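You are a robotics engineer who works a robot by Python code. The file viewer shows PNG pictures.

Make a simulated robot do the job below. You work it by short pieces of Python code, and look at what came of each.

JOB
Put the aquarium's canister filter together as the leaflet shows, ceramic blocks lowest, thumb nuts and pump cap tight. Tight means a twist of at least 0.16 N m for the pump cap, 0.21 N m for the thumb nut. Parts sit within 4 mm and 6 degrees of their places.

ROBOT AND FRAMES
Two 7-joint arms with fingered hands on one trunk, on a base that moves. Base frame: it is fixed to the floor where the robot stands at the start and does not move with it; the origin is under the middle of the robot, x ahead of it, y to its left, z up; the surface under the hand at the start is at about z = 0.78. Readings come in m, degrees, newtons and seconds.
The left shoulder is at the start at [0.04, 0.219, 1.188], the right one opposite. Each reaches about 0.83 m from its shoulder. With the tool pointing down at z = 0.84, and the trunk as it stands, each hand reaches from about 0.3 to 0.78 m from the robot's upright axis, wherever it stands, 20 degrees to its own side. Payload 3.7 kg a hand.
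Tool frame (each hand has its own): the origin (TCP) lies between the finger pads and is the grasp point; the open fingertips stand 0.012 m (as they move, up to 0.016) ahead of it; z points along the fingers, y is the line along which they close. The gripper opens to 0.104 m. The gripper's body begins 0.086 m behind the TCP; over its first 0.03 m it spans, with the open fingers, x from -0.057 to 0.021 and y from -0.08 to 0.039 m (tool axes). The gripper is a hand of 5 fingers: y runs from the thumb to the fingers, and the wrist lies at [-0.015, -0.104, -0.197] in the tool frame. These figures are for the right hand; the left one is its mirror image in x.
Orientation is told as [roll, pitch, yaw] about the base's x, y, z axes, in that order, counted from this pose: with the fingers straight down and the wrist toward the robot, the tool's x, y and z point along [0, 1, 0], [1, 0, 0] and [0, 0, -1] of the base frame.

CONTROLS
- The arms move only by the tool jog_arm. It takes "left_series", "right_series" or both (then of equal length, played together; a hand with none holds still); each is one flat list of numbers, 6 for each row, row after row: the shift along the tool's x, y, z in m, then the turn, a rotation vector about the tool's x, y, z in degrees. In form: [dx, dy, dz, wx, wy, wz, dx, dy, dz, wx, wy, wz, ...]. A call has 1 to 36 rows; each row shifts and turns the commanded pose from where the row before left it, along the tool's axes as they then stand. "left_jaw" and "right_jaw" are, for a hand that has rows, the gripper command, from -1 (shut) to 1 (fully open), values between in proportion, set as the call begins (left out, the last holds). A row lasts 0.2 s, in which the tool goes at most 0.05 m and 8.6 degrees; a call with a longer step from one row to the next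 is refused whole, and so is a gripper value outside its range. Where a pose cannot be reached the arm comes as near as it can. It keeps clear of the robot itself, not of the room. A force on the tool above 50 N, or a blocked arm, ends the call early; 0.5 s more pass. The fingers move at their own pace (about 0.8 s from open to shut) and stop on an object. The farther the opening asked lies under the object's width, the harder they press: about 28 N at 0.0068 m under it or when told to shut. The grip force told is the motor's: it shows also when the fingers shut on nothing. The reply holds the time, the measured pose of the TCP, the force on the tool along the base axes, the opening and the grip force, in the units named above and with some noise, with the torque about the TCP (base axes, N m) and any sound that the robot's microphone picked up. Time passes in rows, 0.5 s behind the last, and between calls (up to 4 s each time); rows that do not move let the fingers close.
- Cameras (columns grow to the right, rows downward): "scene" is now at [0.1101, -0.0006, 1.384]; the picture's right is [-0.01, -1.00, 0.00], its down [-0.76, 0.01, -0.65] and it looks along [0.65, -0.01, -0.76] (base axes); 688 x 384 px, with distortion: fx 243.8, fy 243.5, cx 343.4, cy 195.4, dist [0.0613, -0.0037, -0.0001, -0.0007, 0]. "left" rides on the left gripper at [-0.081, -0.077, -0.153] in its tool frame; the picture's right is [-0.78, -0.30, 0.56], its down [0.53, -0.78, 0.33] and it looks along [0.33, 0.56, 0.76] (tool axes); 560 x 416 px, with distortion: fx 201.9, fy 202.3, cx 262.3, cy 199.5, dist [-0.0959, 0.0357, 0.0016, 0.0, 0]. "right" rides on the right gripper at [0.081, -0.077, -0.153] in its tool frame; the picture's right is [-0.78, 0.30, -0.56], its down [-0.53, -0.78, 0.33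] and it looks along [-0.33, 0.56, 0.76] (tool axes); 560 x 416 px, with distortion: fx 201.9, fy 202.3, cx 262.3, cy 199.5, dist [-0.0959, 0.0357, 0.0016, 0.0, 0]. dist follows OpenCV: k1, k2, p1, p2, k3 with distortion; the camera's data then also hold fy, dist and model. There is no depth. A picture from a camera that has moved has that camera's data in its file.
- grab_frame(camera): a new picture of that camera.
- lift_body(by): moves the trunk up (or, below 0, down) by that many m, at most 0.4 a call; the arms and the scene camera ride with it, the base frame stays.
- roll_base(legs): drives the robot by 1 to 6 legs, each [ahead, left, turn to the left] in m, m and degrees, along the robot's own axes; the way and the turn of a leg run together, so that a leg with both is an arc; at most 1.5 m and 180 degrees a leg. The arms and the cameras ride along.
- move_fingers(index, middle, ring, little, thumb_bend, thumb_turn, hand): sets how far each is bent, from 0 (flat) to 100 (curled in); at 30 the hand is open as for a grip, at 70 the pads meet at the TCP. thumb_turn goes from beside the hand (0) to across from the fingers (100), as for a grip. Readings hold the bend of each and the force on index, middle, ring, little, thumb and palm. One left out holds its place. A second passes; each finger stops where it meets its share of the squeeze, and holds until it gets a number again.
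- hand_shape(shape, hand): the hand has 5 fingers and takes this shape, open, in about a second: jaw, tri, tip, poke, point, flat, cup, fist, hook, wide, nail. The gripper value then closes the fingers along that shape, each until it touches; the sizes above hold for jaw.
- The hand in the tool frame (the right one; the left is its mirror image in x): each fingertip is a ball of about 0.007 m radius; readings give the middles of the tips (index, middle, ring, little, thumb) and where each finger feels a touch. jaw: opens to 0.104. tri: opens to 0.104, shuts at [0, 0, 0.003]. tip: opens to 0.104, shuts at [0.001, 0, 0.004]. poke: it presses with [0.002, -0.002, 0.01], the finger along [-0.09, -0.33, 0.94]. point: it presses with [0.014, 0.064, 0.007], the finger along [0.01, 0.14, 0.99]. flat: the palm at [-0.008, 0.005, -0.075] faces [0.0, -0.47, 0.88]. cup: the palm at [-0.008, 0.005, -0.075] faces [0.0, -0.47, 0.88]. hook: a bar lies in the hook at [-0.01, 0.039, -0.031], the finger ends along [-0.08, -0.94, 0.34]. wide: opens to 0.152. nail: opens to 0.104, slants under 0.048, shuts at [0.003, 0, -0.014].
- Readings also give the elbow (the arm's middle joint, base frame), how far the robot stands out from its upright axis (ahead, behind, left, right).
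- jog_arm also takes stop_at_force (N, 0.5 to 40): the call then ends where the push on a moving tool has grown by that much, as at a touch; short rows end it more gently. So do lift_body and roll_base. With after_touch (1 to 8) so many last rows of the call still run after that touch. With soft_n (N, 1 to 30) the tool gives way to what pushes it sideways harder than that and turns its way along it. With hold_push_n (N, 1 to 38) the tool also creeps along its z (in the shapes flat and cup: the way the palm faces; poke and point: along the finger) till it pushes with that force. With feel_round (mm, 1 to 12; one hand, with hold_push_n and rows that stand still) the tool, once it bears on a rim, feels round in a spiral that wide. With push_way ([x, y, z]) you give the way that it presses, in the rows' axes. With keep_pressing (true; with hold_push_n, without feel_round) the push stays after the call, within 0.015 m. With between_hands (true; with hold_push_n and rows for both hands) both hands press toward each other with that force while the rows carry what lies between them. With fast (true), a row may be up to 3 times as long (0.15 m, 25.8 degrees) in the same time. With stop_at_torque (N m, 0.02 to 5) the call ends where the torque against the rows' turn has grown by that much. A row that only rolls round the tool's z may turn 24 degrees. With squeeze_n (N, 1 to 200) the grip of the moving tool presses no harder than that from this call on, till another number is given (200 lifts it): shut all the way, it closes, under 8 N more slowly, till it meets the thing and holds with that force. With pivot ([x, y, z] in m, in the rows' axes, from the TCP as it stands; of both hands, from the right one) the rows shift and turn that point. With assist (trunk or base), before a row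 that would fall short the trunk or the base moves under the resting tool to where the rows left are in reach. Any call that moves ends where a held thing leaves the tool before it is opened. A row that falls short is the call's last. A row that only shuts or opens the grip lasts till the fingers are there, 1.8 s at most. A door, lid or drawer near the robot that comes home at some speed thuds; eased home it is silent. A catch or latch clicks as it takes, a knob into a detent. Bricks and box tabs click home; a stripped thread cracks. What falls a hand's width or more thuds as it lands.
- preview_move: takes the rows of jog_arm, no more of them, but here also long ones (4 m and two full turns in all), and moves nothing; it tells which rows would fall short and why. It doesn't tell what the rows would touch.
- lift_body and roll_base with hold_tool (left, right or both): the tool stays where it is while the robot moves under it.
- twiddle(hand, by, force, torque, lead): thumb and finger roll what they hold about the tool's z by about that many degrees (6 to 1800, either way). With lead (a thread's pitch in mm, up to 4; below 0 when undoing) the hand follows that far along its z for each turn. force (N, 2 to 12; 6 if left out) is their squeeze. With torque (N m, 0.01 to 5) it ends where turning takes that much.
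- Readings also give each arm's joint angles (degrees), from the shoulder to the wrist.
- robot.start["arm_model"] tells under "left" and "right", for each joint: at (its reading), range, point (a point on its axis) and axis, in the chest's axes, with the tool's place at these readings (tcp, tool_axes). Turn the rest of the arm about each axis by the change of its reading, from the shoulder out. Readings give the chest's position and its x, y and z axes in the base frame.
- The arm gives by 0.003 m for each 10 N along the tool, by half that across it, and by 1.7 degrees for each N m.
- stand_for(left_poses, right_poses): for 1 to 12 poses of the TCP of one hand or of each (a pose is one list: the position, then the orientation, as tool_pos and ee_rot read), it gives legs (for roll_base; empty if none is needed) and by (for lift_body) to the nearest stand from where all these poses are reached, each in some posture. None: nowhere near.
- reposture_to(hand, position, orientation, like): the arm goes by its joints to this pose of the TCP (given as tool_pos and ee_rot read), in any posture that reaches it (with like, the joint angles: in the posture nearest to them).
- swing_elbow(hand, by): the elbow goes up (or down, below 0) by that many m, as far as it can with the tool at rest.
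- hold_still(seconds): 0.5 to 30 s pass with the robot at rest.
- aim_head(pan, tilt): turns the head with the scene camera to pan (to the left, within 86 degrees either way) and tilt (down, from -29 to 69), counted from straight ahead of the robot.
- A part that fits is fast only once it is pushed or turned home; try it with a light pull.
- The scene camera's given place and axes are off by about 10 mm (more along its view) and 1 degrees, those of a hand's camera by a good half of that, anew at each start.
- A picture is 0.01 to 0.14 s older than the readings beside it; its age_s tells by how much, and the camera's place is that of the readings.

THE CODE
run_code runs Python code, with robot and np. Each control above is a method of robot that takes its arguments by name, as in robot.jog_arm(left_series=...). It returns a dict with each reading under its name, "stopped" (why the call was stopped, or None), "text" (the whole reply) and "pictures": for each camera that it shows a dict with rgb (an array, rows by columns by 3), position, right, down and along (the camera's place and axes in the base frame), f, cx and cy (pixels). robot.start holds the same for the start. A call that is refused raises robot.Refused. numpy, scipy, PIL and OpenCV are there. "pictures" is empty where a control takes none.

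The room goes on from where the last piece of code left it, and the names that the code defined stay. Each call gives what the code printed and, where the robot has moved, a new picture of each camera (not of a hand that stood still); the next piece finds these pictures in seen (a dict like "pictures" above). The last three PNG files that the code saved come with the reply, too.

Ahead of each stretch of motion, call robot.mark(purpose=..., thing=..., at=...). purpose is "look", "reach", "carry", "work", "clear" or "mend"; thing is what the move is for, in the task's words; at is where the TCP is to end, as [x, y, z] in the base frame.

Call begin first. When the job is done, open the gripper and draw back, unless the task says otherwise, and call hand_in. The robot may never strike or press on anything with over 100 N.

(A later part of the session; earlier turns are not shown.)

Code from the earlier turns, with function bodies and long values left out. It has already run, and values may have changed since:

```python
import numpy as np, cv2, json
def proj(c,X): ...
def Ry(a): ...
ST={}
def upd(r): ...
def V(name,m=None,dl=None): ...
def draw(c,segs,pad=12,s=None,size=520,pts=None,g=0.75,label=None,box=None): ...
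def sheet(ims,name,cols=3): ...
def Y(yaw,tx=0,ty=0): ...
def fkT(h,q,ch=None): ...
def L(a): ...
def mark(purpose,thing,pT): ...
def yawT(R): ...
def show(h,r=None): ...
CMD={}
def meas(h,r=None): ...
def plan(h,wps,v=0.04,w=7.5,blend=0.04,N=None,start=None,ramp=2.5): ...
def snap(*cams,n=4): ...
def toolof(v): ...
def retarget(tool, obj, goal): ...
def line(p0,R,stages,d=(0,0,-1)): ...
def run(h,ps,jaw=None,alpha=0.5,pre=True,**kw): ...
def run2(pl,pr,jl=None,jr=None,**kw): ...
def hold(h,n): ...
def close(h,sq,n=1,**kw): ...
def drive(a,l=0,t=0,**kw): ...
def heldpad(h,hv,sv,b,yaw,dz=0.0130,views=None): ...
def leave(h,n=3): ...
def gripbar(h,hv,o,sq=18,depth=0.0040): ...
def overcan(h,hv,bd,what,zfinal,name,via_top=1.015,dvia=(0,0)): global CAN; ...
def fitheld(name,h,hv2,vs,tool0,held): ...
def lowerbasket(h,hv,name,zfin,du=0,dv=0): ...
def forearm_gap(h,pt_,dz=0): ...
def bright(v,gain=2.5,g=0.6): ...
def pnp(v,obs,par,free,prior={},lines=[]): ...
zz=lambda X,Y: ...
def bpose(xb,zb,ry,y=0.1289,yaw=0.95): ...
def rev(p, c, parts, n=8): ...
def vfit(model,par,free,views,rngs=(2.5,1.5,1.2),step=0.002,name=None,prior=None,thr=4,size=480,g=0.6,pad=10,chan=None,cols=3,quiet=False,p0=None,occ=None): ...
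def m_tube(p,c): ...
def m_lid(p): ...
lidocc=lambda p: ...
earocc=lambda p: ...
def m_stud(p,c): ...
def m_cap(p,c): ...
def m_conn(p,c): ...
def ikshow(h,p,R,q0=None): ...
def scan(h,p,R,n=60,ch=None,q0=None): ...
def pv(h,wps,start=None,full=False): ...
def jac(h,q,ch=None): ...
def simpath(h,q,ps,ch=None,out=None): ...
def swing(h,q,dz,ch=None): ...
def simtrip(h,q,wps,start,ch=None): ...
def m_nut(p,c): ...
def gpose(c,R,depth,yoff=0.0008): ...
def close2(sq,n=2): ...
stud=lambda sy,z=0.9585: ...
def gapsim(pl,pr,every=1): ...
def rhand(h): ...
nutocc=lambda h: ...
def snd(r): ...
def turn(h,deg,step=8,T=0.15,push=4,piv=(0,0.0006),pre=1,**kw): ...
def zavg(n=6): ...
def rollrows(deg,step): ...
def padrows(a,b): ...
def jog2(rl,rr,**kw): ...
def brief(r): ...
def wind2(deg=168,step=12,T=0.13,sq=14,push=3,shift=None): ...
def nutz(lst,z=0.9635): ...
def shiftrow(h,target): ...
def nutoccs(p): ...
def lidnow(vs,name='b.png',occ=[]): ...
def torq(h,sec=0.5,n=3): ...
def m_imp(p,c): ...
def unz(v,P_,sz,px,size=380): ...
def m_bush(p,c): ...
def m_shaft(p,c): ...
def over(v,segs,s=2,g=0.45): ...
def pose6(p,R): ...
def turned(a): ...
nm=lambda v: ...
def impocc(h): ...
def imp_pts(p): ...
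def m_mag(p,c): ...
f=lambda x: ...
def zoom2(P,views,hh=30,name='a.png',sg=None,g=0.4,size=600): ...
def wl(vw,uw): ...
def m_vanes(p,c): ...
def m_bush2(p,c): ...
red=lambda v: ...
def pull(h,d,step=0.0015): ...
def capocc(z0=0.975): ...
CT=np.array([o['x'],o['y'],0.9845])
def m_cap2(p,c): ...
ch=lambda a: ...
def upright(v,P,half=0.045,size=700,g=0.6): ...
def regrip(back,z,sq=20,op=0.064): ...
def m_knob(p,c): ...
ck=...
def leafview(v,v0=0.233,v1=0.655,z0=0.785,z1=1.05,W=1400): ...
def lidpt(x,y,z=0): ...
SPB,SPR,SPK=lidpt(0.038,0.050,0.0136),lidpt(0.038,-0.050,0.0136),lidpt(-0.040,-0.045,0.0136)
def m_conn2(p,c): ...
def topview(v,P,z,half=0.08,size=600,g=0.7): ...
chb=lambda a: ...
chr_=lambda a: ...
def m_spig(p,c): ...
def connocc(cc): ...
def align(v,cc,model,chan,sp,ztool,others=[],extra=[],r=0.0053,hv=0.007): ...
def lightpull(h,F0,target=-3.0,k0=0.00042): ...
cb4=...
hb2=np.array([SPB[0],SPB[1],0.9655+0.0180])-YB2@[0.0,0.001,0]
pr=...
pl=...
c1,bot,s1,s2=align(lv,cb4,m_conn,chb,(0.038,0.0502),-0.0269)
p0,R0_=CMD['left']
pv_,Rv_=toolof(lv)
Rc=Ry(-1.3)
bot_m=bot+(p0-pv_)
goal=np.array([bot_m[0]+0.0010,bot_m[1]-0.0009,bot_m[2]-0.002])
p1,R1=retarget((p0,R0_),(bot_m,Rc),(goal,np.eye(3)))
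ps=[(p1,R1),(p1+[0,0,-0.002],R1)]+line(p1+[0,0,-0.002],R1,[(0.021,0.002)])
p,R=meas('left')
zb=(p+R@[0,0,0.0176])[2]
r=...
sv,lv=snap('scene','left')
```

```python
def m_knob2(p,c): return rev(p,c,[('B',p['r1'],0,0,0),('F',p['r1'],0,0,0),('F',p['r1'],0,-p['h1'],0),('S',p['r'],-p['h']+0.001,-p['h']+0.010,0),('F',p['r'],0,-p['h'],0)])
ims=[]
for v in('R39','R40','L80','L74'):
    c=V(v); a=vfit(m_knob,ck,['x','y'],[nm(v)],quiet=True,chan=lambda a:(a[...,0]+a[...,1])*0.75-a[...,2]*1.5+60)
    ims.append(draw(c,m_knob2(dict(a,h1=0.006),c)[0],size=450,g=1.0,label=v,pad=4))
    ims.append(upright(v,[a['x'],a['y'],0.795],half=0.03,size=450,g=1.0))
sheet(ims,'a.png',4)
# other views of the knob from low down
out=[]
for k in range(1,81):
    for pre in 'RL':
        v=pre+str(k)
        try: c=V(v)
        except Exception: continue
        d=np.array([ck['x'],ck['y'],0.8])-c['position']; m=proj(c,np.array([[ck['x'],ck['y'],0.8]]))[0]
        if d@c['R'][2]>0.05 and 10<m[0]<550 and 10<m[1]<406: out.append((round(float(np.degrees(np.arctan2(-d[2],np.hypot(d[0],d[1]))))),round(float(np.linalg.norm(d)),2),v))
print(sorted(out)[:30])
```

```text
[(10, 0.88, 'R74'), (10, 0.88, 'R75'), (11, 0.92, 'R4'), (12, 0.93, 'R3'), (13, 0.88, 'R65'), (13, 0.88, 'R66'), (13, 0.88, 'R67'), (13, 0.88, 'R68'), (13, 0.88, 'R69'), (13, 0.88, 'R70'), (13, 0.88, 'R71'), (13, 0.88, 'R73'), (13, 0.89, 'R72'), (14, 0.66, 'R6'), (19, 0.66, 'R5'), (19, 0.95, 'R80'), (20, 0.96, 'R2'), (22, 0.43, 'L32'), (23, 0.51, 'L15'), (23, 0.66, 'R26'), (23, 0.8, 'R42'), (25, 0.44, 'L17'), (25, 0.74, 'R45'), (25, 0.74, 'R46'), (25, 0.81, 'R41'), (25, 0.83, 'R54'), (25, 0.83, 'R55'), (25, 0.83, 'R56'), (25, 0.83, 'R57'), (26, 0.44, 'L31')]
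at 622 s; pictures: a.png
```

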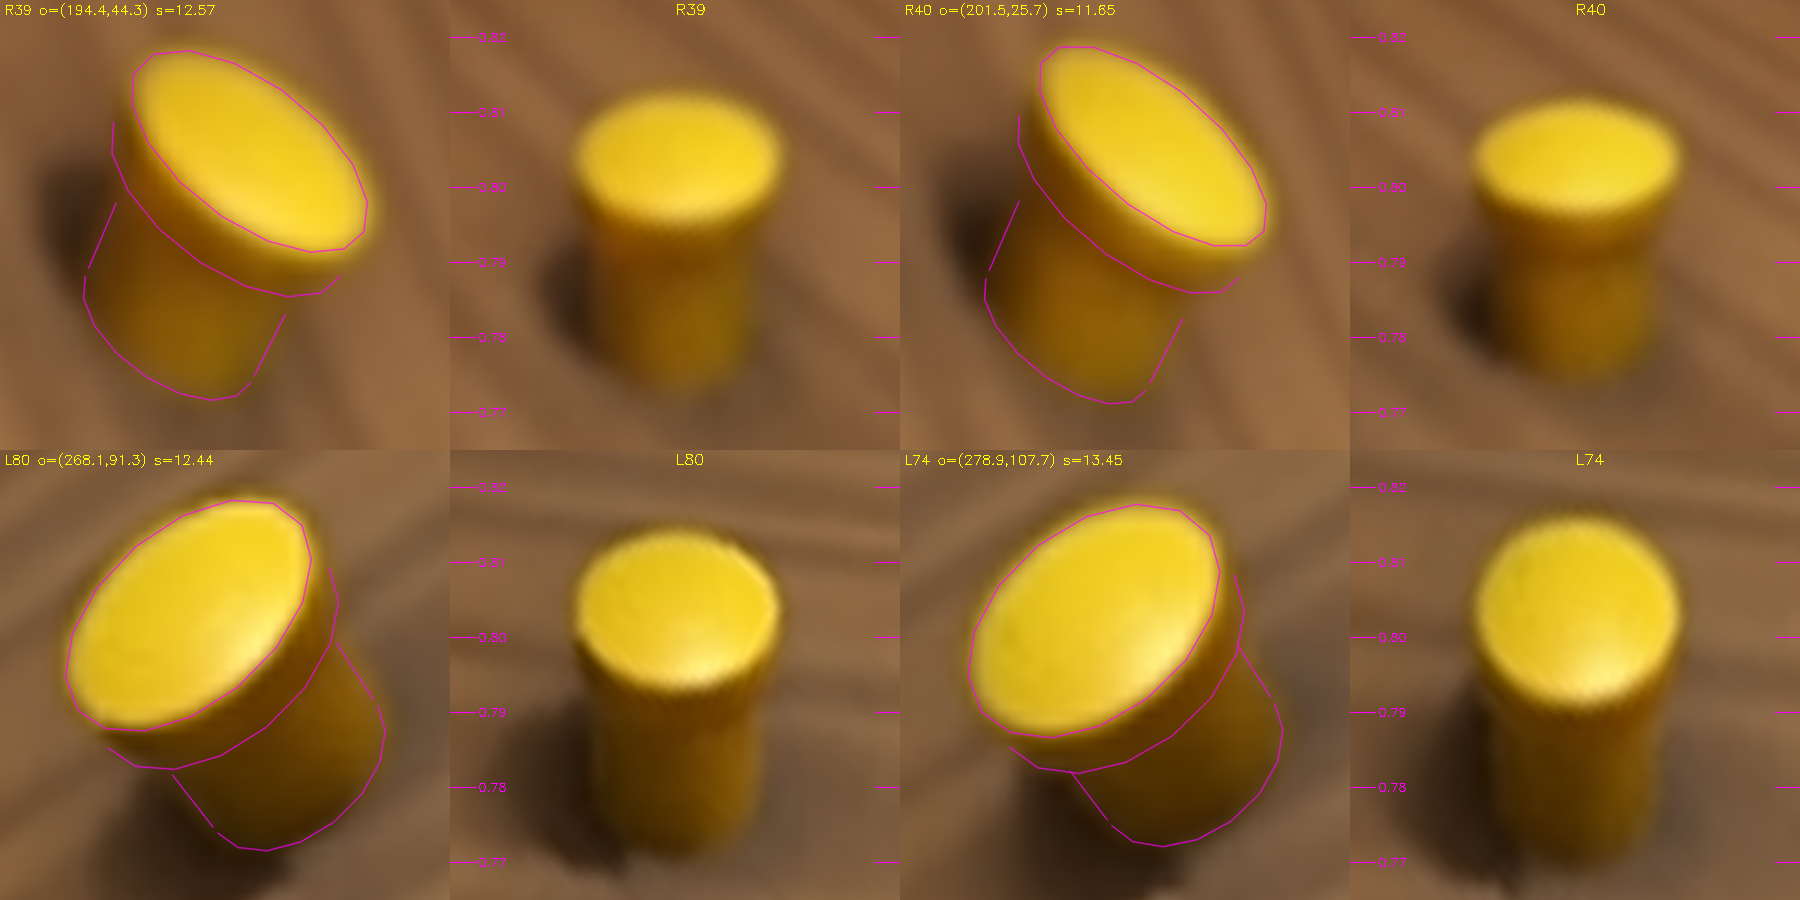

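```python
CMD['left']=meas('left'); p0,R0_=CMD['left']
YK=Y(-8); hk=np.array([ck['x'],ck['y'],0.8038+0.028])-YK@[0,0.001,0]
pl=hold('left',2)+plan('left',[(p0+[0,0,0.06],R0_,0.015),(np.array([0.715,0.33,1.015]),Y(-42),0.10),(hk+[0,-0.02,0.05],YK,0.05),(hk,YK)],v=0.036,ramp=3)
Q=simpath('left',ST['left_joint angles'],pl)
mx=0
for (p,R),q in zip(pl,Q):
    pts=fkT('left',q)[2]; mx=max(mx,pts[3][1],pts[5][1]); print(p.round(3),round(yawT(R)[2]),q.round().astype(int),pts[3].round(2),pts[5].round(2))
assert mx<0.715
mark('reach','yellow knob',hk)
r=run('left',pl,jaw=0.032); snd(r)
sv,lv,rv=snap('scene','left','right')
chy=lambda a:(a[...,0]+a[...,1])*0.75-a[...,2]*1.5+60
ck2=vfit(m_knob,ck,['x','y'],[nm(lv)],chan=chy,size=600,rngs=(4,2,1.5)); ims=vfit.ims
ck3=vfit(m_knob,ck,['x','y','z','r1'],[nm(v) for v in(lv,'R39','R40','L80','L74')],chan=chy,size=600,rngs=(4,2,1.5)); sheet(ims+vfit.ims[:2],'a.png',3)
print(toolof(lv)[0],meas('left')[0])
```

```text
[0.761 0.174 0.962] -62 [ 85  17 -89  94  85 -53   1] [0.58 0.52 1.16] [0.73 0.27 1.16]
[0.761 0.174 0.962] -62 [ 85  17 -89  94  85 -53   1] [0.58 0.52 1.16] [0.73 0.27 1.16]
[0.761 0.174 0.968] -62 [ 85  17 -89  94  86 -54   1] [0.58 0.52 1.17] [0.73 0.27 1.17]
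[0.761 0.174 0.986] -62 [ 87  17 -87  95  88 -55   1] [0.58 0.52 1.18] [0.73 0.27 1.18]
[0.76  0.175 1.015] -62 [ 90  17 -85  95  90 -58   1] [0.58 0.53 1.19] [0.73 0.27 1.21]
[0.751 0.206 1.021] -58 [ 91  23 -86 100  89 -58   6] [0.56 0.55 1.2 ] [0.71 0.3  1.22]
[0.741 0.24  1.019] -53 [ 91  29 -86 106  86 -58  10] [0.54 0.58 1.2 ] [0.69 0.33 1.22]
[0.732 0.274 1.017] -50 [ 91  36 -86 111  85 -57  12] [0.51 0.61 1.2 ] [0.68 0.36 1.21]
[0.724 0.309 1.012] -46 [ 90  42 -87 114  84 -57  13] [0.49 0.63 1.19] [0.66 0.4  1.21]
[0.717 0.343 1.003] -43 [ 89  48 -87 116  83 -56  12] [0.46 0.65 1.19] [0.65 0.43 1.2 ]
[0.712 0.377 0.993] -39 [ 88  53 -88 118  82 -55  13] [0.43 0.66 1.18] [0.64 0.45 1.19]
[0.708 0.41  0.98 ] -34 [ 86  58 -88 118  79 -53  14] [0.41 0.67 1.18] [0.63 0.48 1.18]
[0.705 0.443 0.966] -30 [ 85  63 -89 118  78 -51  13] [0.38 0.68 1.18] [0.62 0.51 1.16]
[0.702 0.476 0.952] -26 [ 83  66 -90 116  78 -49  12] [0.36 0.69 1.17] [0.61 0.54 1.15]
[0.699 0.508 0.938] -22 [ 81  70 -90 114  78 -47  10] [0.35 0.69 1.17] [0.61 0.56 1.14]
[0.696 0.541 0.924] -19 [ 80  72 -91 111  78 -44   8] [0.33 0.69 1.17] [0.6  0.59 1.12]
[0.693 0.574 0.91 ] -15 [ 78  74 -92 108  79 -41   6] [0.32 0.69 1.17] [0.6  0.62 1.11]
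[0.69  0.605 0.896] -10 [ 77  76 -93 104  78 -39   7] [0.31 0.69 1.17] [0.59 0.64 1.09]
[0.688 0.634 0.878] -8 [ 75  76 -93 100  81 -36   3] [0.31 0.69 1.16] [0.59 0.66 1.08]
[0.687 0.651 0.854] -8 [ 72  75 -94  95  85 -32  -3] [0.31 0.69 1.16] [0.59 0.68 1.05]
[0.687 0.658 0.837] -8 [ 70  74 -95  92  87 -30  -6] [0.32 0.69 1.15] [0.59 0.69 1.03]
[0.687 0.66  0.832] -8 [ 70  73 -95  91  88 -29  -7] [0.32 0.69 1.15] [0.59 0.69 1.03]
left t 628.9 p [0.6886 0.6592 0.8349] rpy [ 0.3  0.1 -8.4] F [-0.3 -0.9 -1.2] M [ 0.    0.   -0.01] w 0.0339 g 0.1 ff [0.1, 0.1, 0.0, 0.1, 0.1, 0.1] bend [58.0, 58.0, 95.0, 96.0, 57.0, 100.0]
   q [67.8, 73.3, -92.2, 91.5, 86.2, -30.0, -6.1] elbow [0.321 0.69  1.148] chest [0.3162 0.1554 1.1927] stopped: None
    left joints allow a turn about the tool's z of : [0.0, 0.0]
   err mm [ 1.6 -0.2  2.7] deg [ 0.27  0.07 -0.36]
views ['S94', 'L96', 'R81']
{'x': (0.6865, 0.16), 'y': (0.6613, 0.15)} med 0.14 n 49
{'x': (0.687, 0.18), 'y': (0.66, 0.13), 'z': (0.8046, 0.18), 'r1': (0.0135, 0.09)} med 0.51 n 254
[0.68858106 0.66045245 0.83394943] [0.68865161 0.65982677 0.83446123]
at 629 s; pictures: scene, left, a.png
```

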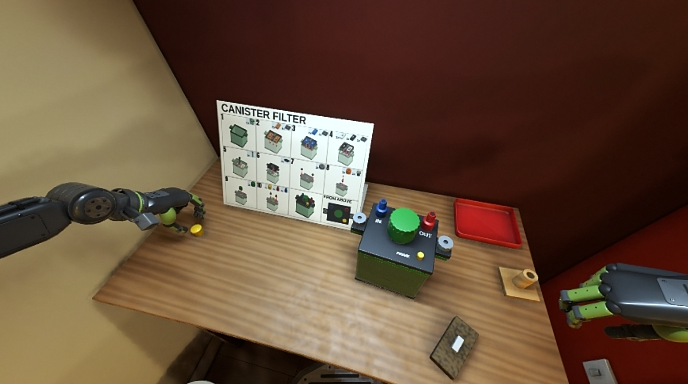

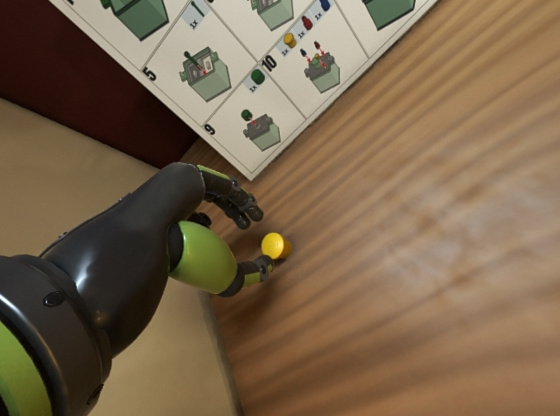

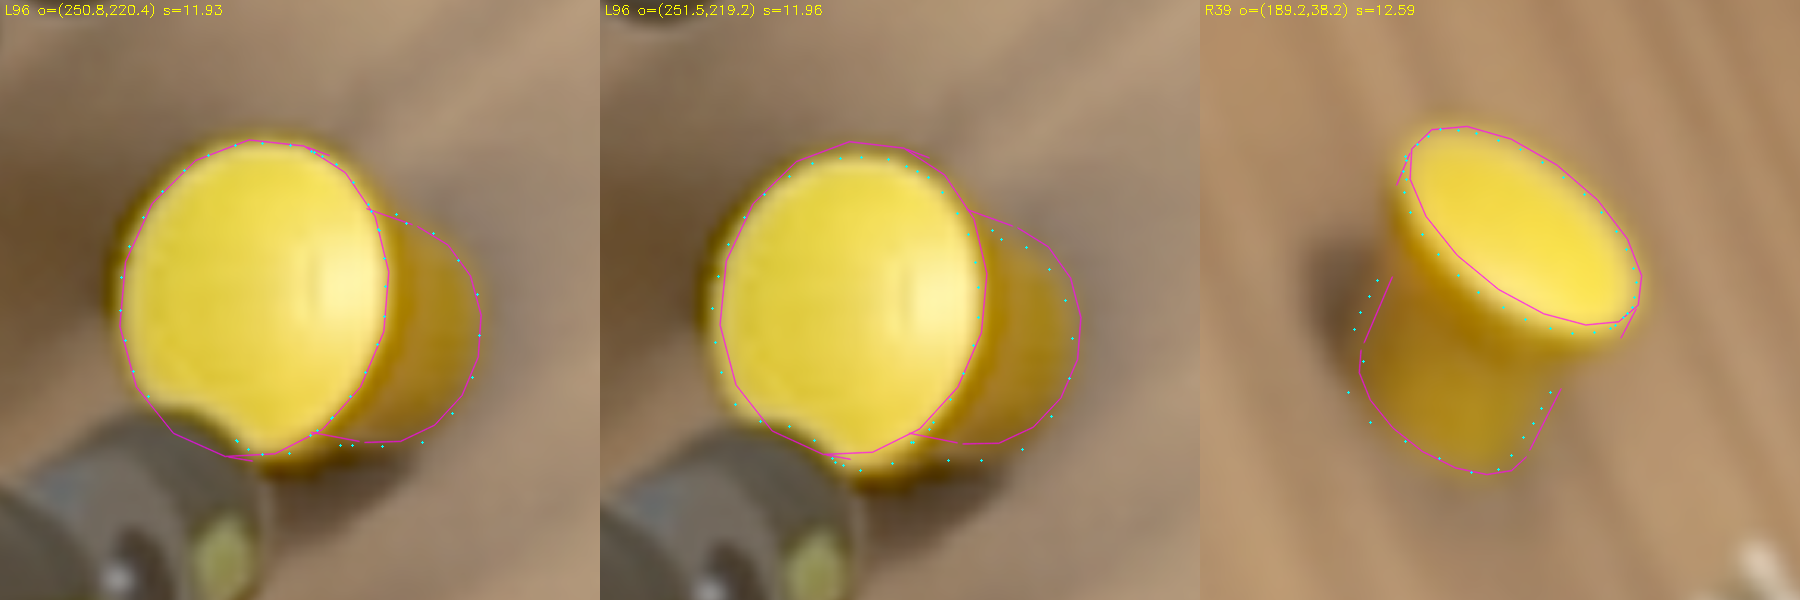

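```python
CMD['left']=meas('left')
pgk=np.array([0.6867,0.6606,0.8036])-YK@[0,0.001,0]
pl=plan('left',[(pgk+[0,0,0.016],YK,0.008),(pgk,YK)],v=0.007,ramp=2)
mark('reach','yellow knob',pgk)
r=run('left',pl,jaw=0.038)
lv=snap('left')
ck4=vfit(m_knob,ck2,['x','y'],[nm(lv)],chan=chy,size=600,rngs=(3,2,1.5),name='a.png'); 
ck5=vfit(m_knob,ck2,['x','y','z'],[nm(lv),nm('L96')],chan=chy,size=600,rngs=(3,2,1.5))
p,R=toolof(lv); print(p,meas('left')[0],'knob in tool',R.T@(np.array([ck4['x'],ck4['y'],ck4['z']])-p),ST['left_fingertips'])
```

```text
left t 630.5 p [0.6871 0.6596 0.8043] rpy [-0.3  0.  -7.8] F [ 0.8 -0.2  0.5] M [0.01 0.01 0.03] w 0.0387 g 0.1 ff [0.0, 0.0, 0.1, 0.0, 0.0, 0.0] bend [56.0, 55.0, 95.0, 96.0, 55.0, 100.0]
   q [64.1, 71.6, -92.8, 88.6, 87.0, -25.7, -7.5] elbow [0.325 0.688 1.14 ] chest [0.3162 0.1554 1.1927] stopped: None
    left joints allow a turn about the tool's z of : [0.0, 0.0]
   err mm [ 1.5 -1.1  0.6] deg [-0.2  -0.01  0.16]
views ['L97']
{'x': (0.6888, 0.14), 'y': (0.6599, 0.13)} med 0.14 n 52
{'x': (0.6879, 0.52), 'y': (0.6596, 0.44), 'z': (0.8053, 0.95)} med 0.47 n 91
[0.68757651 0.65993903 0.80425868] [0.68725405 0.65966929 0.80418339] knob in tool [0.00010123 0.00117209 0.00005216] [[-0.008, 0.025, 0.0043], [0.0085, 0.0259, 0.0037], [0.0252, -0.007, -0.0549], [0.0378, -0.0077, -0.0618], [0.0001, -0.0276, 0.0026]]
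at 630 s; pictures: scene, left, a.png
```

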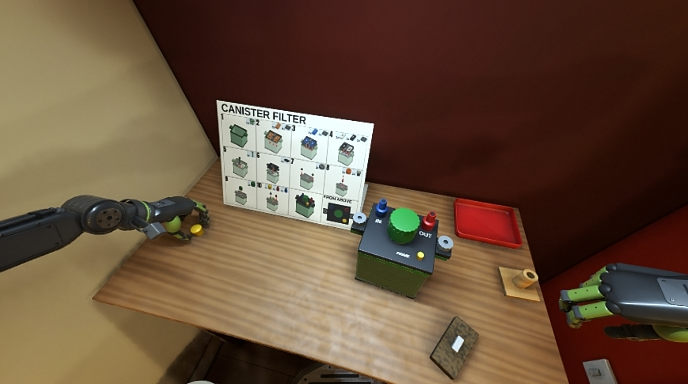

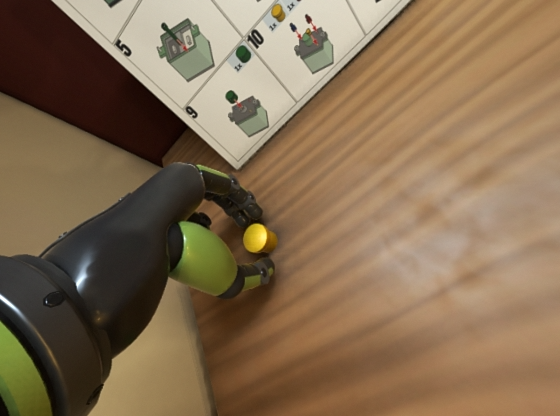

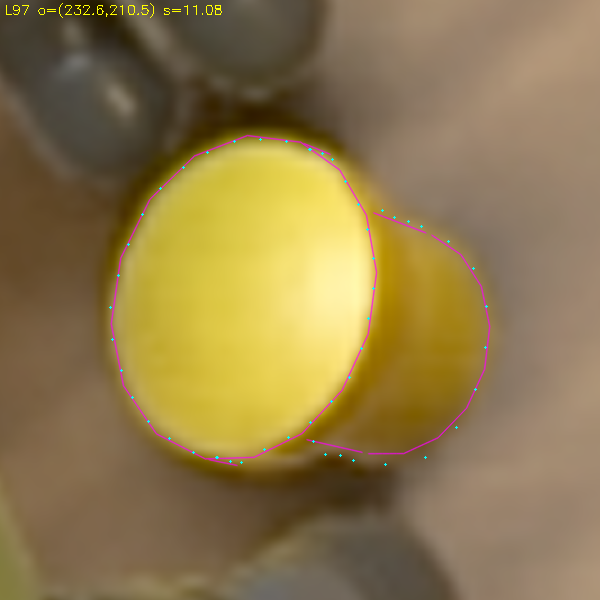

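```python
r=close('left',24,n=2); CMD['left']=meas('left')
lv=snap('left')
ck6=vfit(m_knob,dict(ck4,rx=0,ry=0),['x','y','rx','ry'],[nm(lv)],chan=chy,size=600,rngs=(3,2,1.5),name='a.png',prior={'rx':3,'ry':3})
p,R=toolof(lv); print(p,meas('left')[0],'knob in tool',R.T@(np.array([ck6['x'],ck6['y'],ck6['z']])-p))
```

```text
left t 632.4 p [0.6871 0.6597 0.8044] rpy [-0.3 -0.1 -7.8] F [-0.4 -0.  -0.7] M [ 0.02 -0.02 -0.02] w 0.0197 g 23.9 ff [9.0, 9.1, 0.1, 0.1, 20.0, 0.0] bend [63.0, 63.0, 100.0, 100.0, 62.0, 100.0]
   q [64.1, 71.6, -92.8, 88.6, 87.0, -25.6, -7.4] elbow [0.325 0.688 1.14 ] chest [0.3162 0.1554 1.1927] stopped: None
    left_mean force : [-0.09, -0.09, -0.05]
    left_touch : [[-0.0074, 0.0129, 0.0038], [0.0068, 0.0139, 0.0034], None, None, [0.0009, -0.0118, 0.0015]]
    right_mean force : [-0.12, 0.13, -0.01]
    left joints allow a turn about the tool's z of : [0.0, 0.0]
   tips [[-0.0092, 0.016, 0.004], [0.0106, 0.0176, 0.0034], [0.0255, -0.0072, -0.0627], [0.0366, -0.0066, -0.0665], [-0.0002, -0.0165, 0.0013]]
views ['L98']
{'x': (0.6896, 0.21), 'y': (0.6604, 0.16), 'rx': (-0.18, 0.75), 'ry': (1.53, 0.96)} med 0.19 n 42
[0.68761364 0.66000831 0.80451169] [0.68731343 0.65972492 0.80438007] knob in tool [0.00065815 0.001947   0.00030605]
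at 632 s; pictures: scene, left, a.png
```

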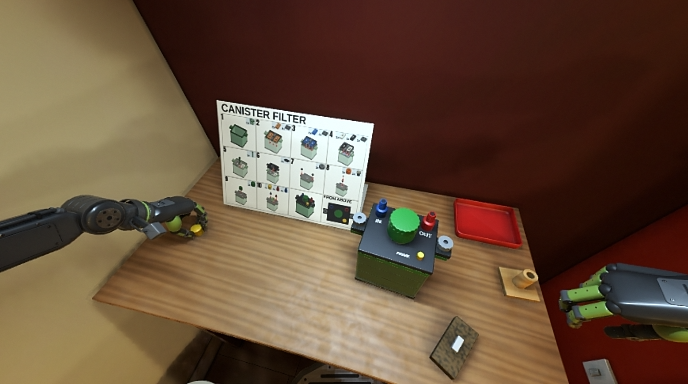

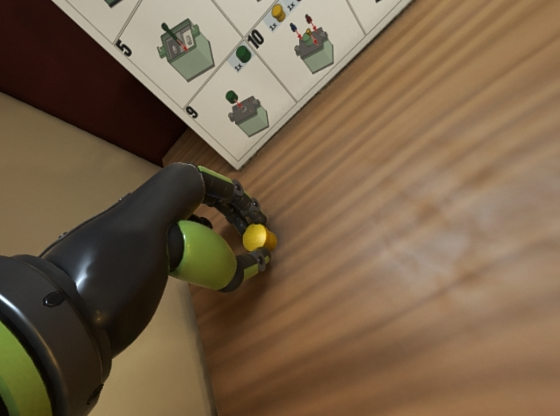

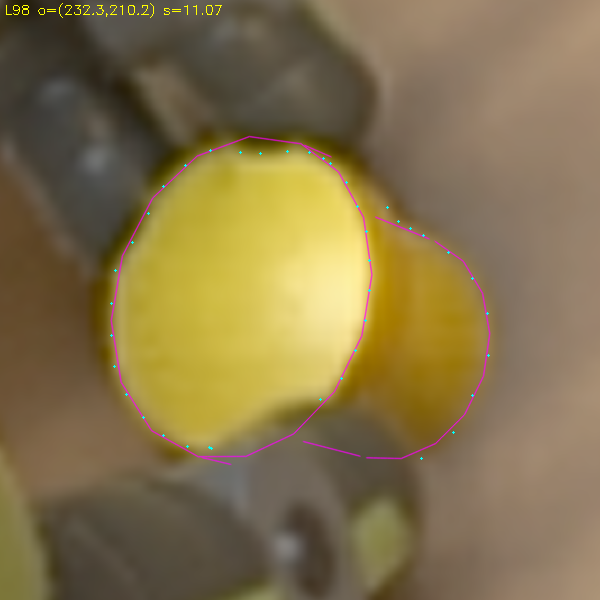

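```python
CMD['left']=meas('left'); p0,R0_=CMD['left']
YK2=Y(-68); hk2=np.array([SPK[0],SPK[1],0.9905])-YK2@[0.0003,0.0013,0]
pl=plan('left',[(p0+[0,0,0.045],R0_,0.03),(np.array([0.65,0.40,0.975]),Y(-35),0.12),(np.array([0.64,0.15,1.015]),Y(-62),0.06),(hk2+[-0.003,0.002,0.02],YK2,0.018),(hk2,YK2)],v=0.033,ramp=3.5)
Q=simpath('left',ST['left_joint angles'],pl)
mx=0
for (p,R),q in zip(pl,Q):
    pts=fkT('left',q)[2]; mx=max(mx,pts[3][1],pts[5][1]); print(p.round(3),round(yawT(R)[2]),q.round().astype(int),pts[3].round(2),pts[5].round(2))
assert mx<0.715
mark('carry','yellow knob',hk2)
r=run('left',pl); snd(r); print(ST['left_fingertips'])
sv,lv,rv=snap('scene','left','right')
c1,bot,s1,s2=align(lv,ck6,m_knob,chy,(-0.040,-0.045),0.0003,r=0.0059,hv=0.010)
print((s1-bot).round(4),(s2-bot).round(4))
```

```text
[0.687 0.66  0.809] -8 [ 64  71 -93  88  87 -26  -8] [0.32 0.69 1.14] [0.59 0.69 1.01]
[0.687 0.66  0.823] -8 [ 66  72 -92  90  87 -28  -7] [0.32 0.69 1.15] [0.59 0.69 1.02]
[0.687 0.654 0.845] -8 [ 68  74 -91  93  85 -31  -4] [0.31 0.69 1.15] [0.58 0.68 1.04]
[0.683 0.631 0.863] -11 [ 70  75 -91  99  83 -34  -2] [0.31 0.69 1.16] [0.58 0.67 1.06]
[0.679 0.602 0.877] -14 [ 71  76 -91 104  80 -36   1] [0.31 0.69 1.16] [0.58 0.64 1.07]
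[0.675 0.573 0.891] -17 [ 73  76 -90 109  78 -38   4] [0.31 0.69 1.17] [0.58 0.62 1.09]
[0.671 0.544 0.905] -20 [ 74  76 -89 114  76 -41   6] [0.31 0.69 1.17] [0.58 0.59 1.1 ]
[0.666 0.515 0.92 ] -23 [ 75  75 -89 118  75 -44   9] [0.31 0.69 1.17] [0.58 0.57 1.12]
[0.662 0.485 0.933] -26 [ 77  73 -88 122  75 -46  11] [0.32 0.69 1.17] [0.58 0.55 1.13]
[0.659 0.456 0.946] -30 [ 78  71 -87 125  74 -49  13] [0.34 0.69 1.17] [0.58 0.52 1.14]
[0.655 0.425 0.957] -33 [ 80  68 -87 128  74 -52  16] [0.36 0.69 1.17] [0.58 0.49 1.15]
[0.652 0.395 0.968] -36 [ 81  64 -86 130  73 -54  18] [0.38 0.68 1.17] [0.58 0.47 1.16]
[0.65  0.363 0.977] -39 [ 82  59 -85 131  73 -56  21] [0.4  0.68 1.17] [0.58 0.44 1.17]
[0.648 0.332 0.984] -43 [ 83  54 -85 132  73 -58  24] [0.43 0.66 1.17] [0.58 0.41 1.18]
[0.646 0.3   0.991] -46 [ 84  48 -85 131  72 -59  26] [0.46 0.65 1.17] [0.58 0.39 1.19]
[0.645 0.268 0.996] -49 [ 85  42 -85 131  72 -60  28] [0.49 0.63 1.17] [0.59 0.36 1.19]
[0.643 0.236 1.001] -53 [ 86  36 -85 129  72 -61  29] [0.51 0.61 1.18] [0.59 0.33 1.2 ]
[0.642 0.203 1.006] -57 [ 87  30 -84 127  73 -62  29] [0.54 0.58 1.18] [0.6 0.3 1.2]
[0.643 0.171 1.011] -62 [ 87  24 -84 123  76 -61  25] [0.56 0.56 1.18] [0.61 0.27 1.21]
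[0.649 0.139 1.013] -64 [ 88  17 -85 118  75 -61  25] [0.57 0.53 1.18] [0.62 0.24 1.21]
[0.662 0.11  1.012] -66 [ 88  12 -85 112  76 -60  22] [0.59 0.5  1.18] [0.63 0.21 1.21]
[0.673 0.09  1.007] -68 [ 87   8 -85 107  78 -59  18] [0.6  0.48 1.18] [0.65 0.19 1.2 ]
[0.676 0.086 0.995] -68 [ 86   7 -86 105  76 -58  18] [0.6  0.48 1.17] [0.65 0.19 1.19]
[0.677 0.085 0.99 ] -68 [ 86   7 -87 105  76 -58  18] [0.6  0.48 1.17] [0.65 0.19 1.19]
left t 638.2 p [0.6765 0.0863 0.9889] rpy [  0.1   0.1 -67.9] F [0.2 0.4 0. ] M [ 0.02  0.04 -0.02] w 0.0188 g 24.2 ff [10.8, 11.0, 0.0, 0.1, 21.6, 0.0] bend [64.0, 63.0, 100.0, 100.0, 62.0, 100.0]
   q [86.9, 7.4, -87.9, 106.4, 76.0, -57.1, 19.2] elbow [0.598 0.477 1.177] chest [0.3183 0.1522 1.1911] stopped: None
    left_touch : [[-0.0068, 0.0116, 0.0032], [0.0075, 0.0128, 0.003], None, None, [0.0017, -0.0121, 0.0024]]
    left joints allow a turn about the tool's z of : [110.0, -110.0]
   err mm [ 0.4  0.1 -0.7] deg [ 0.13 -0.01  0.04]
[[-0.0089, 0.0137, 0.0031], [0.0091, 0.0172, 0.0033], [0.0246, -0.0032, -0.066], [0.0374, -0.0056, -0.0714], [0.0016, -0.0169, 0.0015]]
views ['S95', 'L99', 'R82']
tool(view) [0.6778 0.0844 0.9907] meas [0.6772 0.0854 0.9898]
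{'x': (0.6796, 0.18), 'y': (0.0838, 0.22), 'rx': (-2.44, 0.94), 'ry': (-0.92, 0.89)} med 0.3 n 39
bottom [0.68   0.0828 0.9662] in tool [0.0014 0.0024 0.0244]
{'x': (0.7224, 0.2), 'y': (0.1245, 0.14), 'z': (0.945, 0.33), 'yaw': (-4.42, 0.11)} med 0.13 n 75
spigot by lid [0.679  0.0827 0.945 ]
{'x': (0.679, 0.28), 'y': (0.0824, 0.2)} med 0.25 n 28
[-0.0009 -0.     -0.0213] [-0.001  -0.0004 -0.0213]
at 638 s; pictures: scene, left, b.png, a.png
```

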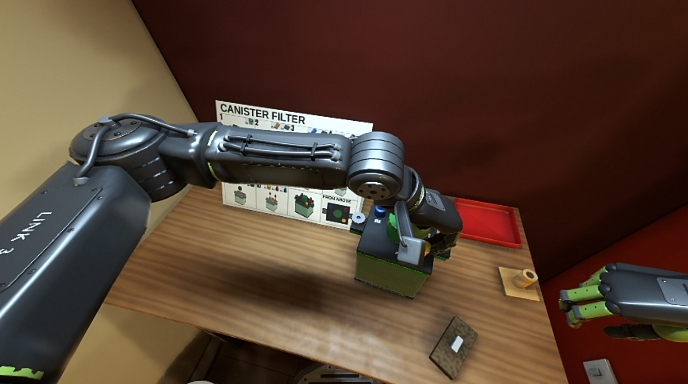

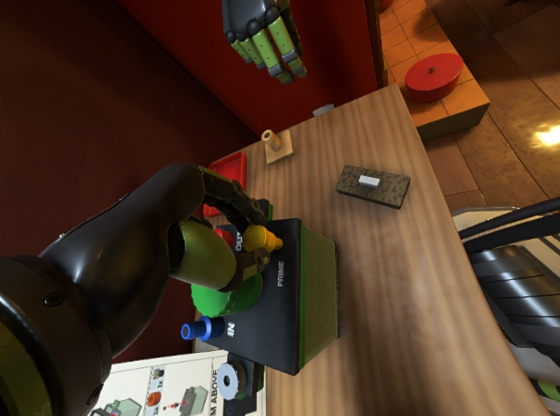

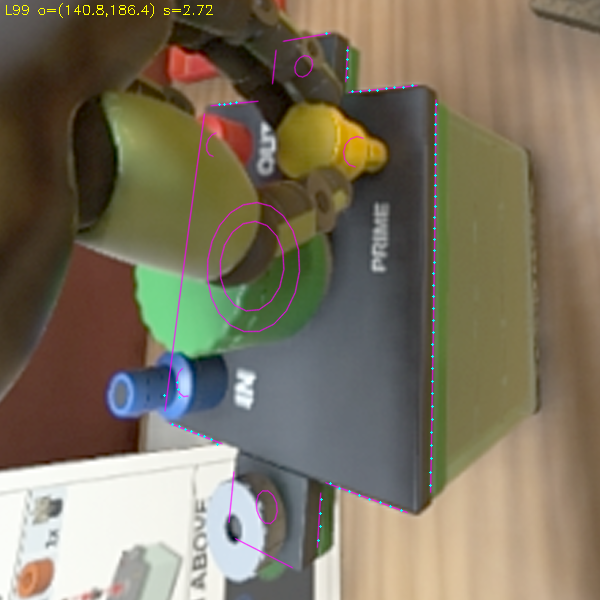

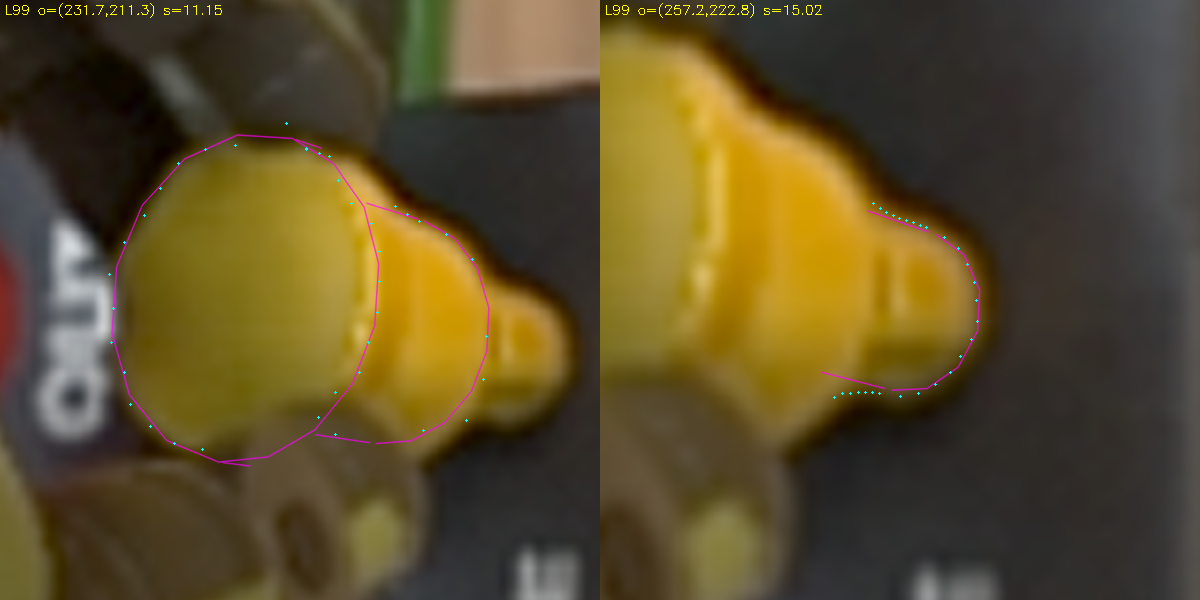

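```python
CMD['left']=meas('left'); p0,R0_=CMD['left']
p1=p0+[-0.0004,-0.0006,-0.002]; R1=R0_
ps=[(p1,R1)]+line(p1,R1,[(0.023,0.002)])
mark('carry','yellow knob',ps[-1][0])
r=run('left',ps,stop_at_force=5); snd(r)
lv,rv=snap('left','right')
zoom2(SPK,[lv,rv],hh=40,name='a.png',g=0.6)
p,R=meas('left'); print('bottom z',(p+R@[0,0,0.0232])[2], ST['left_fingertips'])
```

```text
left t 641.4 p [0.6747 0.0855 0.9689] rpy [  0.1   0.1 -68. ] F [ 1.5 -0.2  1.8] M [-0.03 -0.03  0.01] w 0.0197 g 24.1 ff [13.9, 13.7, 0.0, 0.1, 20.3, 0.0] bend [64.0, 63.0, 100.0, 100.0, 62.0, 100.0]
   q [84.7, 7.3, -89.6, 106.2, 73.2, -55.8, 19.4] elbow [0.6   0.477 1.162] chest [0.3185 0.1522 1.1911] stopped: stopped in row 13 (left hand): the force on the tool changed by as much as was asked; the commanded pose now lies on the row's line, as far along as the tool got
    left_touch : [[-0.0058, 0.0135, 0.003], [0.0054, 0.0134, 0.0033], None, None, [-0.0003, -0.0125, 0.0021]]
    left joints allow a turn about the tool's z of : [110.0, -110.0]
    stopped in row 13 (left hand) : the force on the tool changed by as much as was asked; the commanded pose now lies on the row's line, as far along as the tool got
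   err mm [-1.2  0.2  4.4] deg [-0.04 -0.01 -0.06]
views ['L100', 'R83']
bottom z 0.9460425608425103 [[-0.0077, 0.016, 0.0031], [0.0073, 0.0166, 0.0027], [0.0246, -0.0032, -0.066], [0.0374, -0.0056, -0.0714], [0.0002, -0.0166, 0.0012]]
at 641 s; pictures: scene, left, a.png
```

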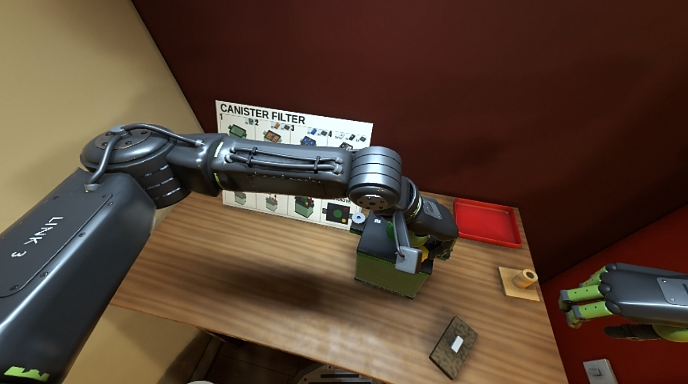

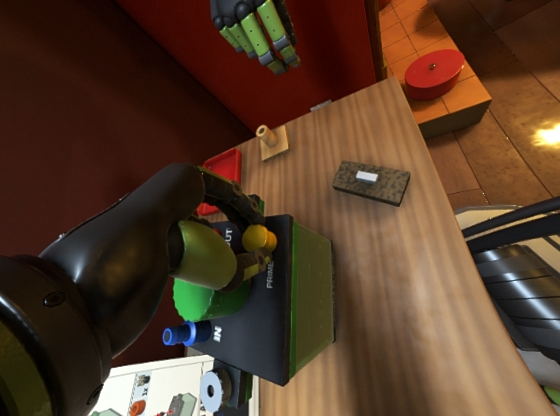

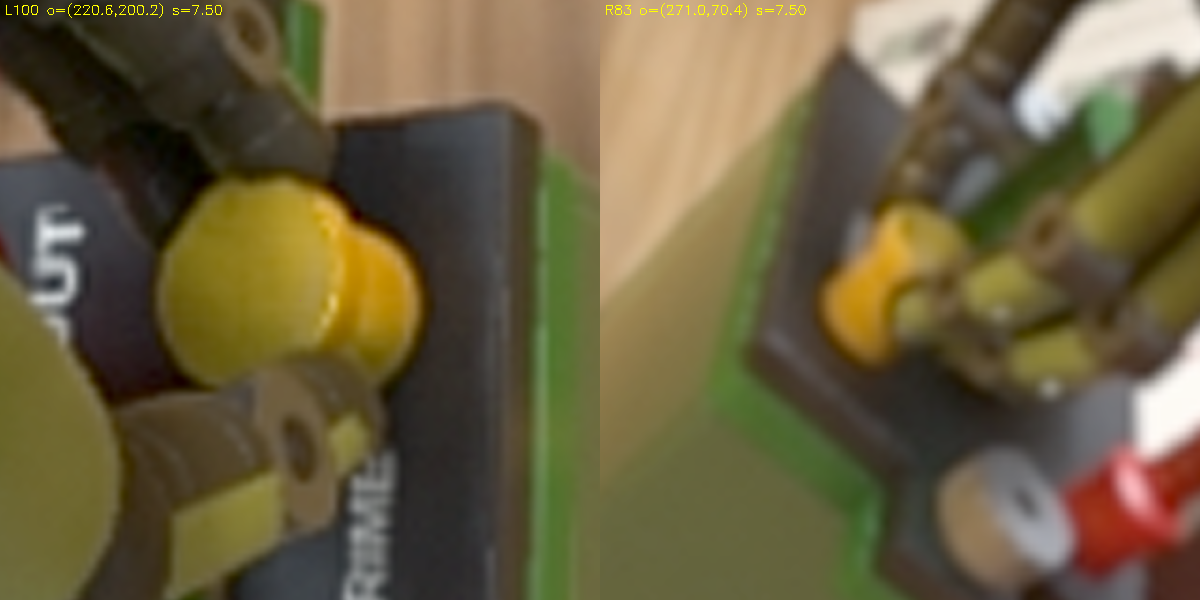

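```python
p,R=meas('left')
mark('work','yellow knob',p+[0,0,-0.003])
r=upd(robot.jog_arm(left_series=L([np.r_[R.T@np.array([0.0005,0,0]),0,0,0]]+[np.zeros(6)]*7),hold_push_n=16)); show('left',r); snd(r); CMD['left']=meas('left')
p,R=meas('left'); zb=(p+R@[0,0,0.0232])[2]; print('bottom z',zb, ST['left_fingertips'])
if 'snap' in r['text']:
    F0=r['left_force'][2]
    r=lightpull('left',F0,target=-3,k0=0.00068)
lv,rv=snap('left','right')
zoom2(SPK,[lv,rv],hh=40,name='a.png',g=0.6)
```

```text
left t 643.2 p [0.6781 0.0845 0.9674] rpy [  0.3  -0.5 -67.9] F [ 0.3  2.1 15.3] M [0.01 0.03 0.05] w 0.0201 g 24.2 ff [13.5, 14.7, 0.0, 0.1, 23.4, 0.0] bend [64.0, 64.0, 100.0, 100.0, 62.0, 100.0]
   q [84.2, 7.4, -89.8, 106.1, 72.5, -55.3, 19.4] elbow [0.597 0.478 1.159] chest [0.316  0.1535 1.1908] stopped: None
    left_mean force : [1.12, 1.01, 13.93]
    left_touch : [[-0.0057, 0.0118, 0.0032], [0.006, 0.0131, 0.003], None, None, [0.0004, -0.0133, 0.0017]]
    right_mean force : [0.22, 0.19, 0.22]
    left joints allow a turn about the tool's z of : [110.0, -110.0]
    heard : snap
   SOUND ['heard: snap']
bottom z 0.9438827552280631 [[-0.0077, 0.016, 0.0031], [0.0086, 0.0161, 0.003], [0.0246, -0.0032, -0.066], [0.0374, -0.0056, -0.0714], [0.0002, -0.0166, 0.0012]]
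left t 645.7 p [0.6758 0.0845 0.9678] rpy [ -0.1   0.2 -67.9] F [-0.7 -1.4 -5.1] M [-0.01  0.04  0.01] w 0.0191 g 24.2 ff [12.3, 12.8, 0.1, 0.0, 19.3, 0.0] bend [63.0, 63.0, 100.0, 100.0, 62.0, 100.0]
   q [84.5, 7.3, -89.4, 106.2, 73.2, -56.0, 19.3] elbow [0.597 0.479 1.159] chest [0.317  0.1524 1.1907] stopped: None
    left_mean force : [-0.53, -0.47, -4.67]
    left_touch : [[-0.0058, 0.0129, 0.0034], [0.0058, 0.0128, 0.0036], None, None, [-0.0001, -0.0118, 0.002]]
    right_mean force : [-0.12, 0.12, 0.19]
    left joints allow a turn about the tool's z of : [110.0, -110.0]
   rose mm 1.1
   F -4.67 k mm/N 0.62
views ['L101', 'R84']
at 646 s; pictures: scene, a.png
```

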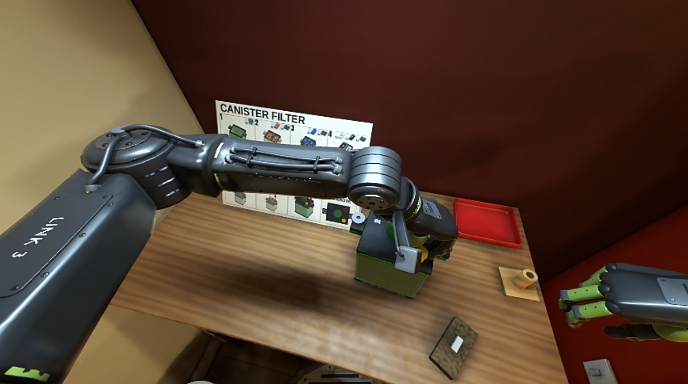

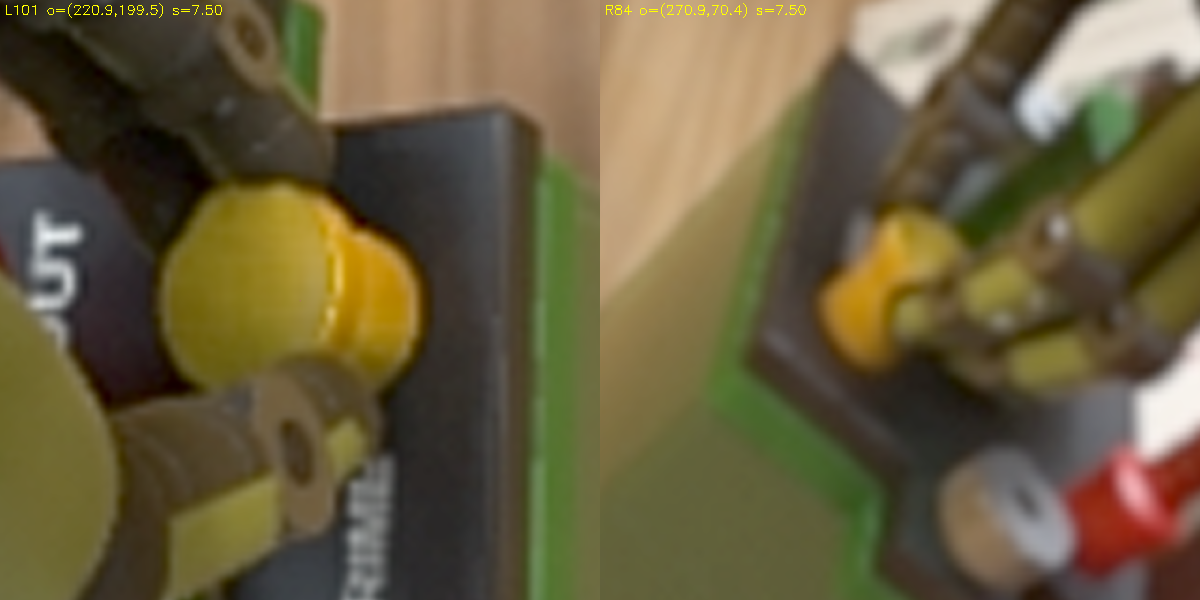

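```python
CMD['left']=meas('left'); p0,R0_=CMD['left']
RL=np.array([0.60,0.36,0.99])
pl=hold('left',2)+plan('left',[(p0+[0,0,0.055],R0_,0.015),(np.array([0.63,0.17,1.03]),Y(-66),0.06),(RL,Y(-62))],v=0.032,ramp=3)
Q=simpath('left',ST['left_joint angles'],pl); print(Q[-1].round(),[p.round(3).tolist() for p,R in pl])
mark('clear','yellow knob',RL)
r=run('left',pl,jaw=0.035); snd(r)
sv,lv,rv=snap('scene','left','right')
zoom2([CT[0],CT[1],0.93],[sv,lv,rv],hh=75,name='a.png',g=0.7)
```

```text
[ 82.  65. -82. 133.  94. -56. -11.] [[0.677, 0.085, 0.968], [0.677, 0.085, 0.968], [0.677, 0.085, 0.973], [0.677, 0.085, 0.989], [0.676, 0.085, 1.015], [0.663, 0.109, 1.025], [0.649, 0.136, 1.027], [0.636, 0.165, 1.027], [0.628, 0.195, 1.024], [0.621, 0.225, 1.018], [0.617, 0.255, 1.012], [0.612, 0.285, 1.006], [0.607, 0.315, 0.999], [0.603, 0.34, 0.994], [0.601, 0.355, 0.991], [0.6, 0.36, 0.99]]
left t 651.3 p [0.602  0.3604 0.9928] rpy [  0.   -0.2 -62.1] F [ 0.1 -1.  -0.5] M [ 0.02  0.01 -0.02] w 0.0373 g 0.0 ff [0.1, 0.0, 0.1, 0.0, 0.0, 0.0] bend [57.0, 57.0, 95.0, 96.0, 55.0, 100.0]
   q [81.2, 64.3, -80.6, 133.4, 94.2, -56.8, -9.9] elbow [0.375 0.683 1.173] chest [0.3163 0.1538 1.1931] stopped: None
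    left joints allow a turn about the tool's z of : [190.0, -30.0]
   err mm [1.7 0.3 2.8] deg [-0.2  -0.13 -0.07]
views ['S96', 'L102', 'R85']
at 651 s; pictures: scene, left, a.png
```

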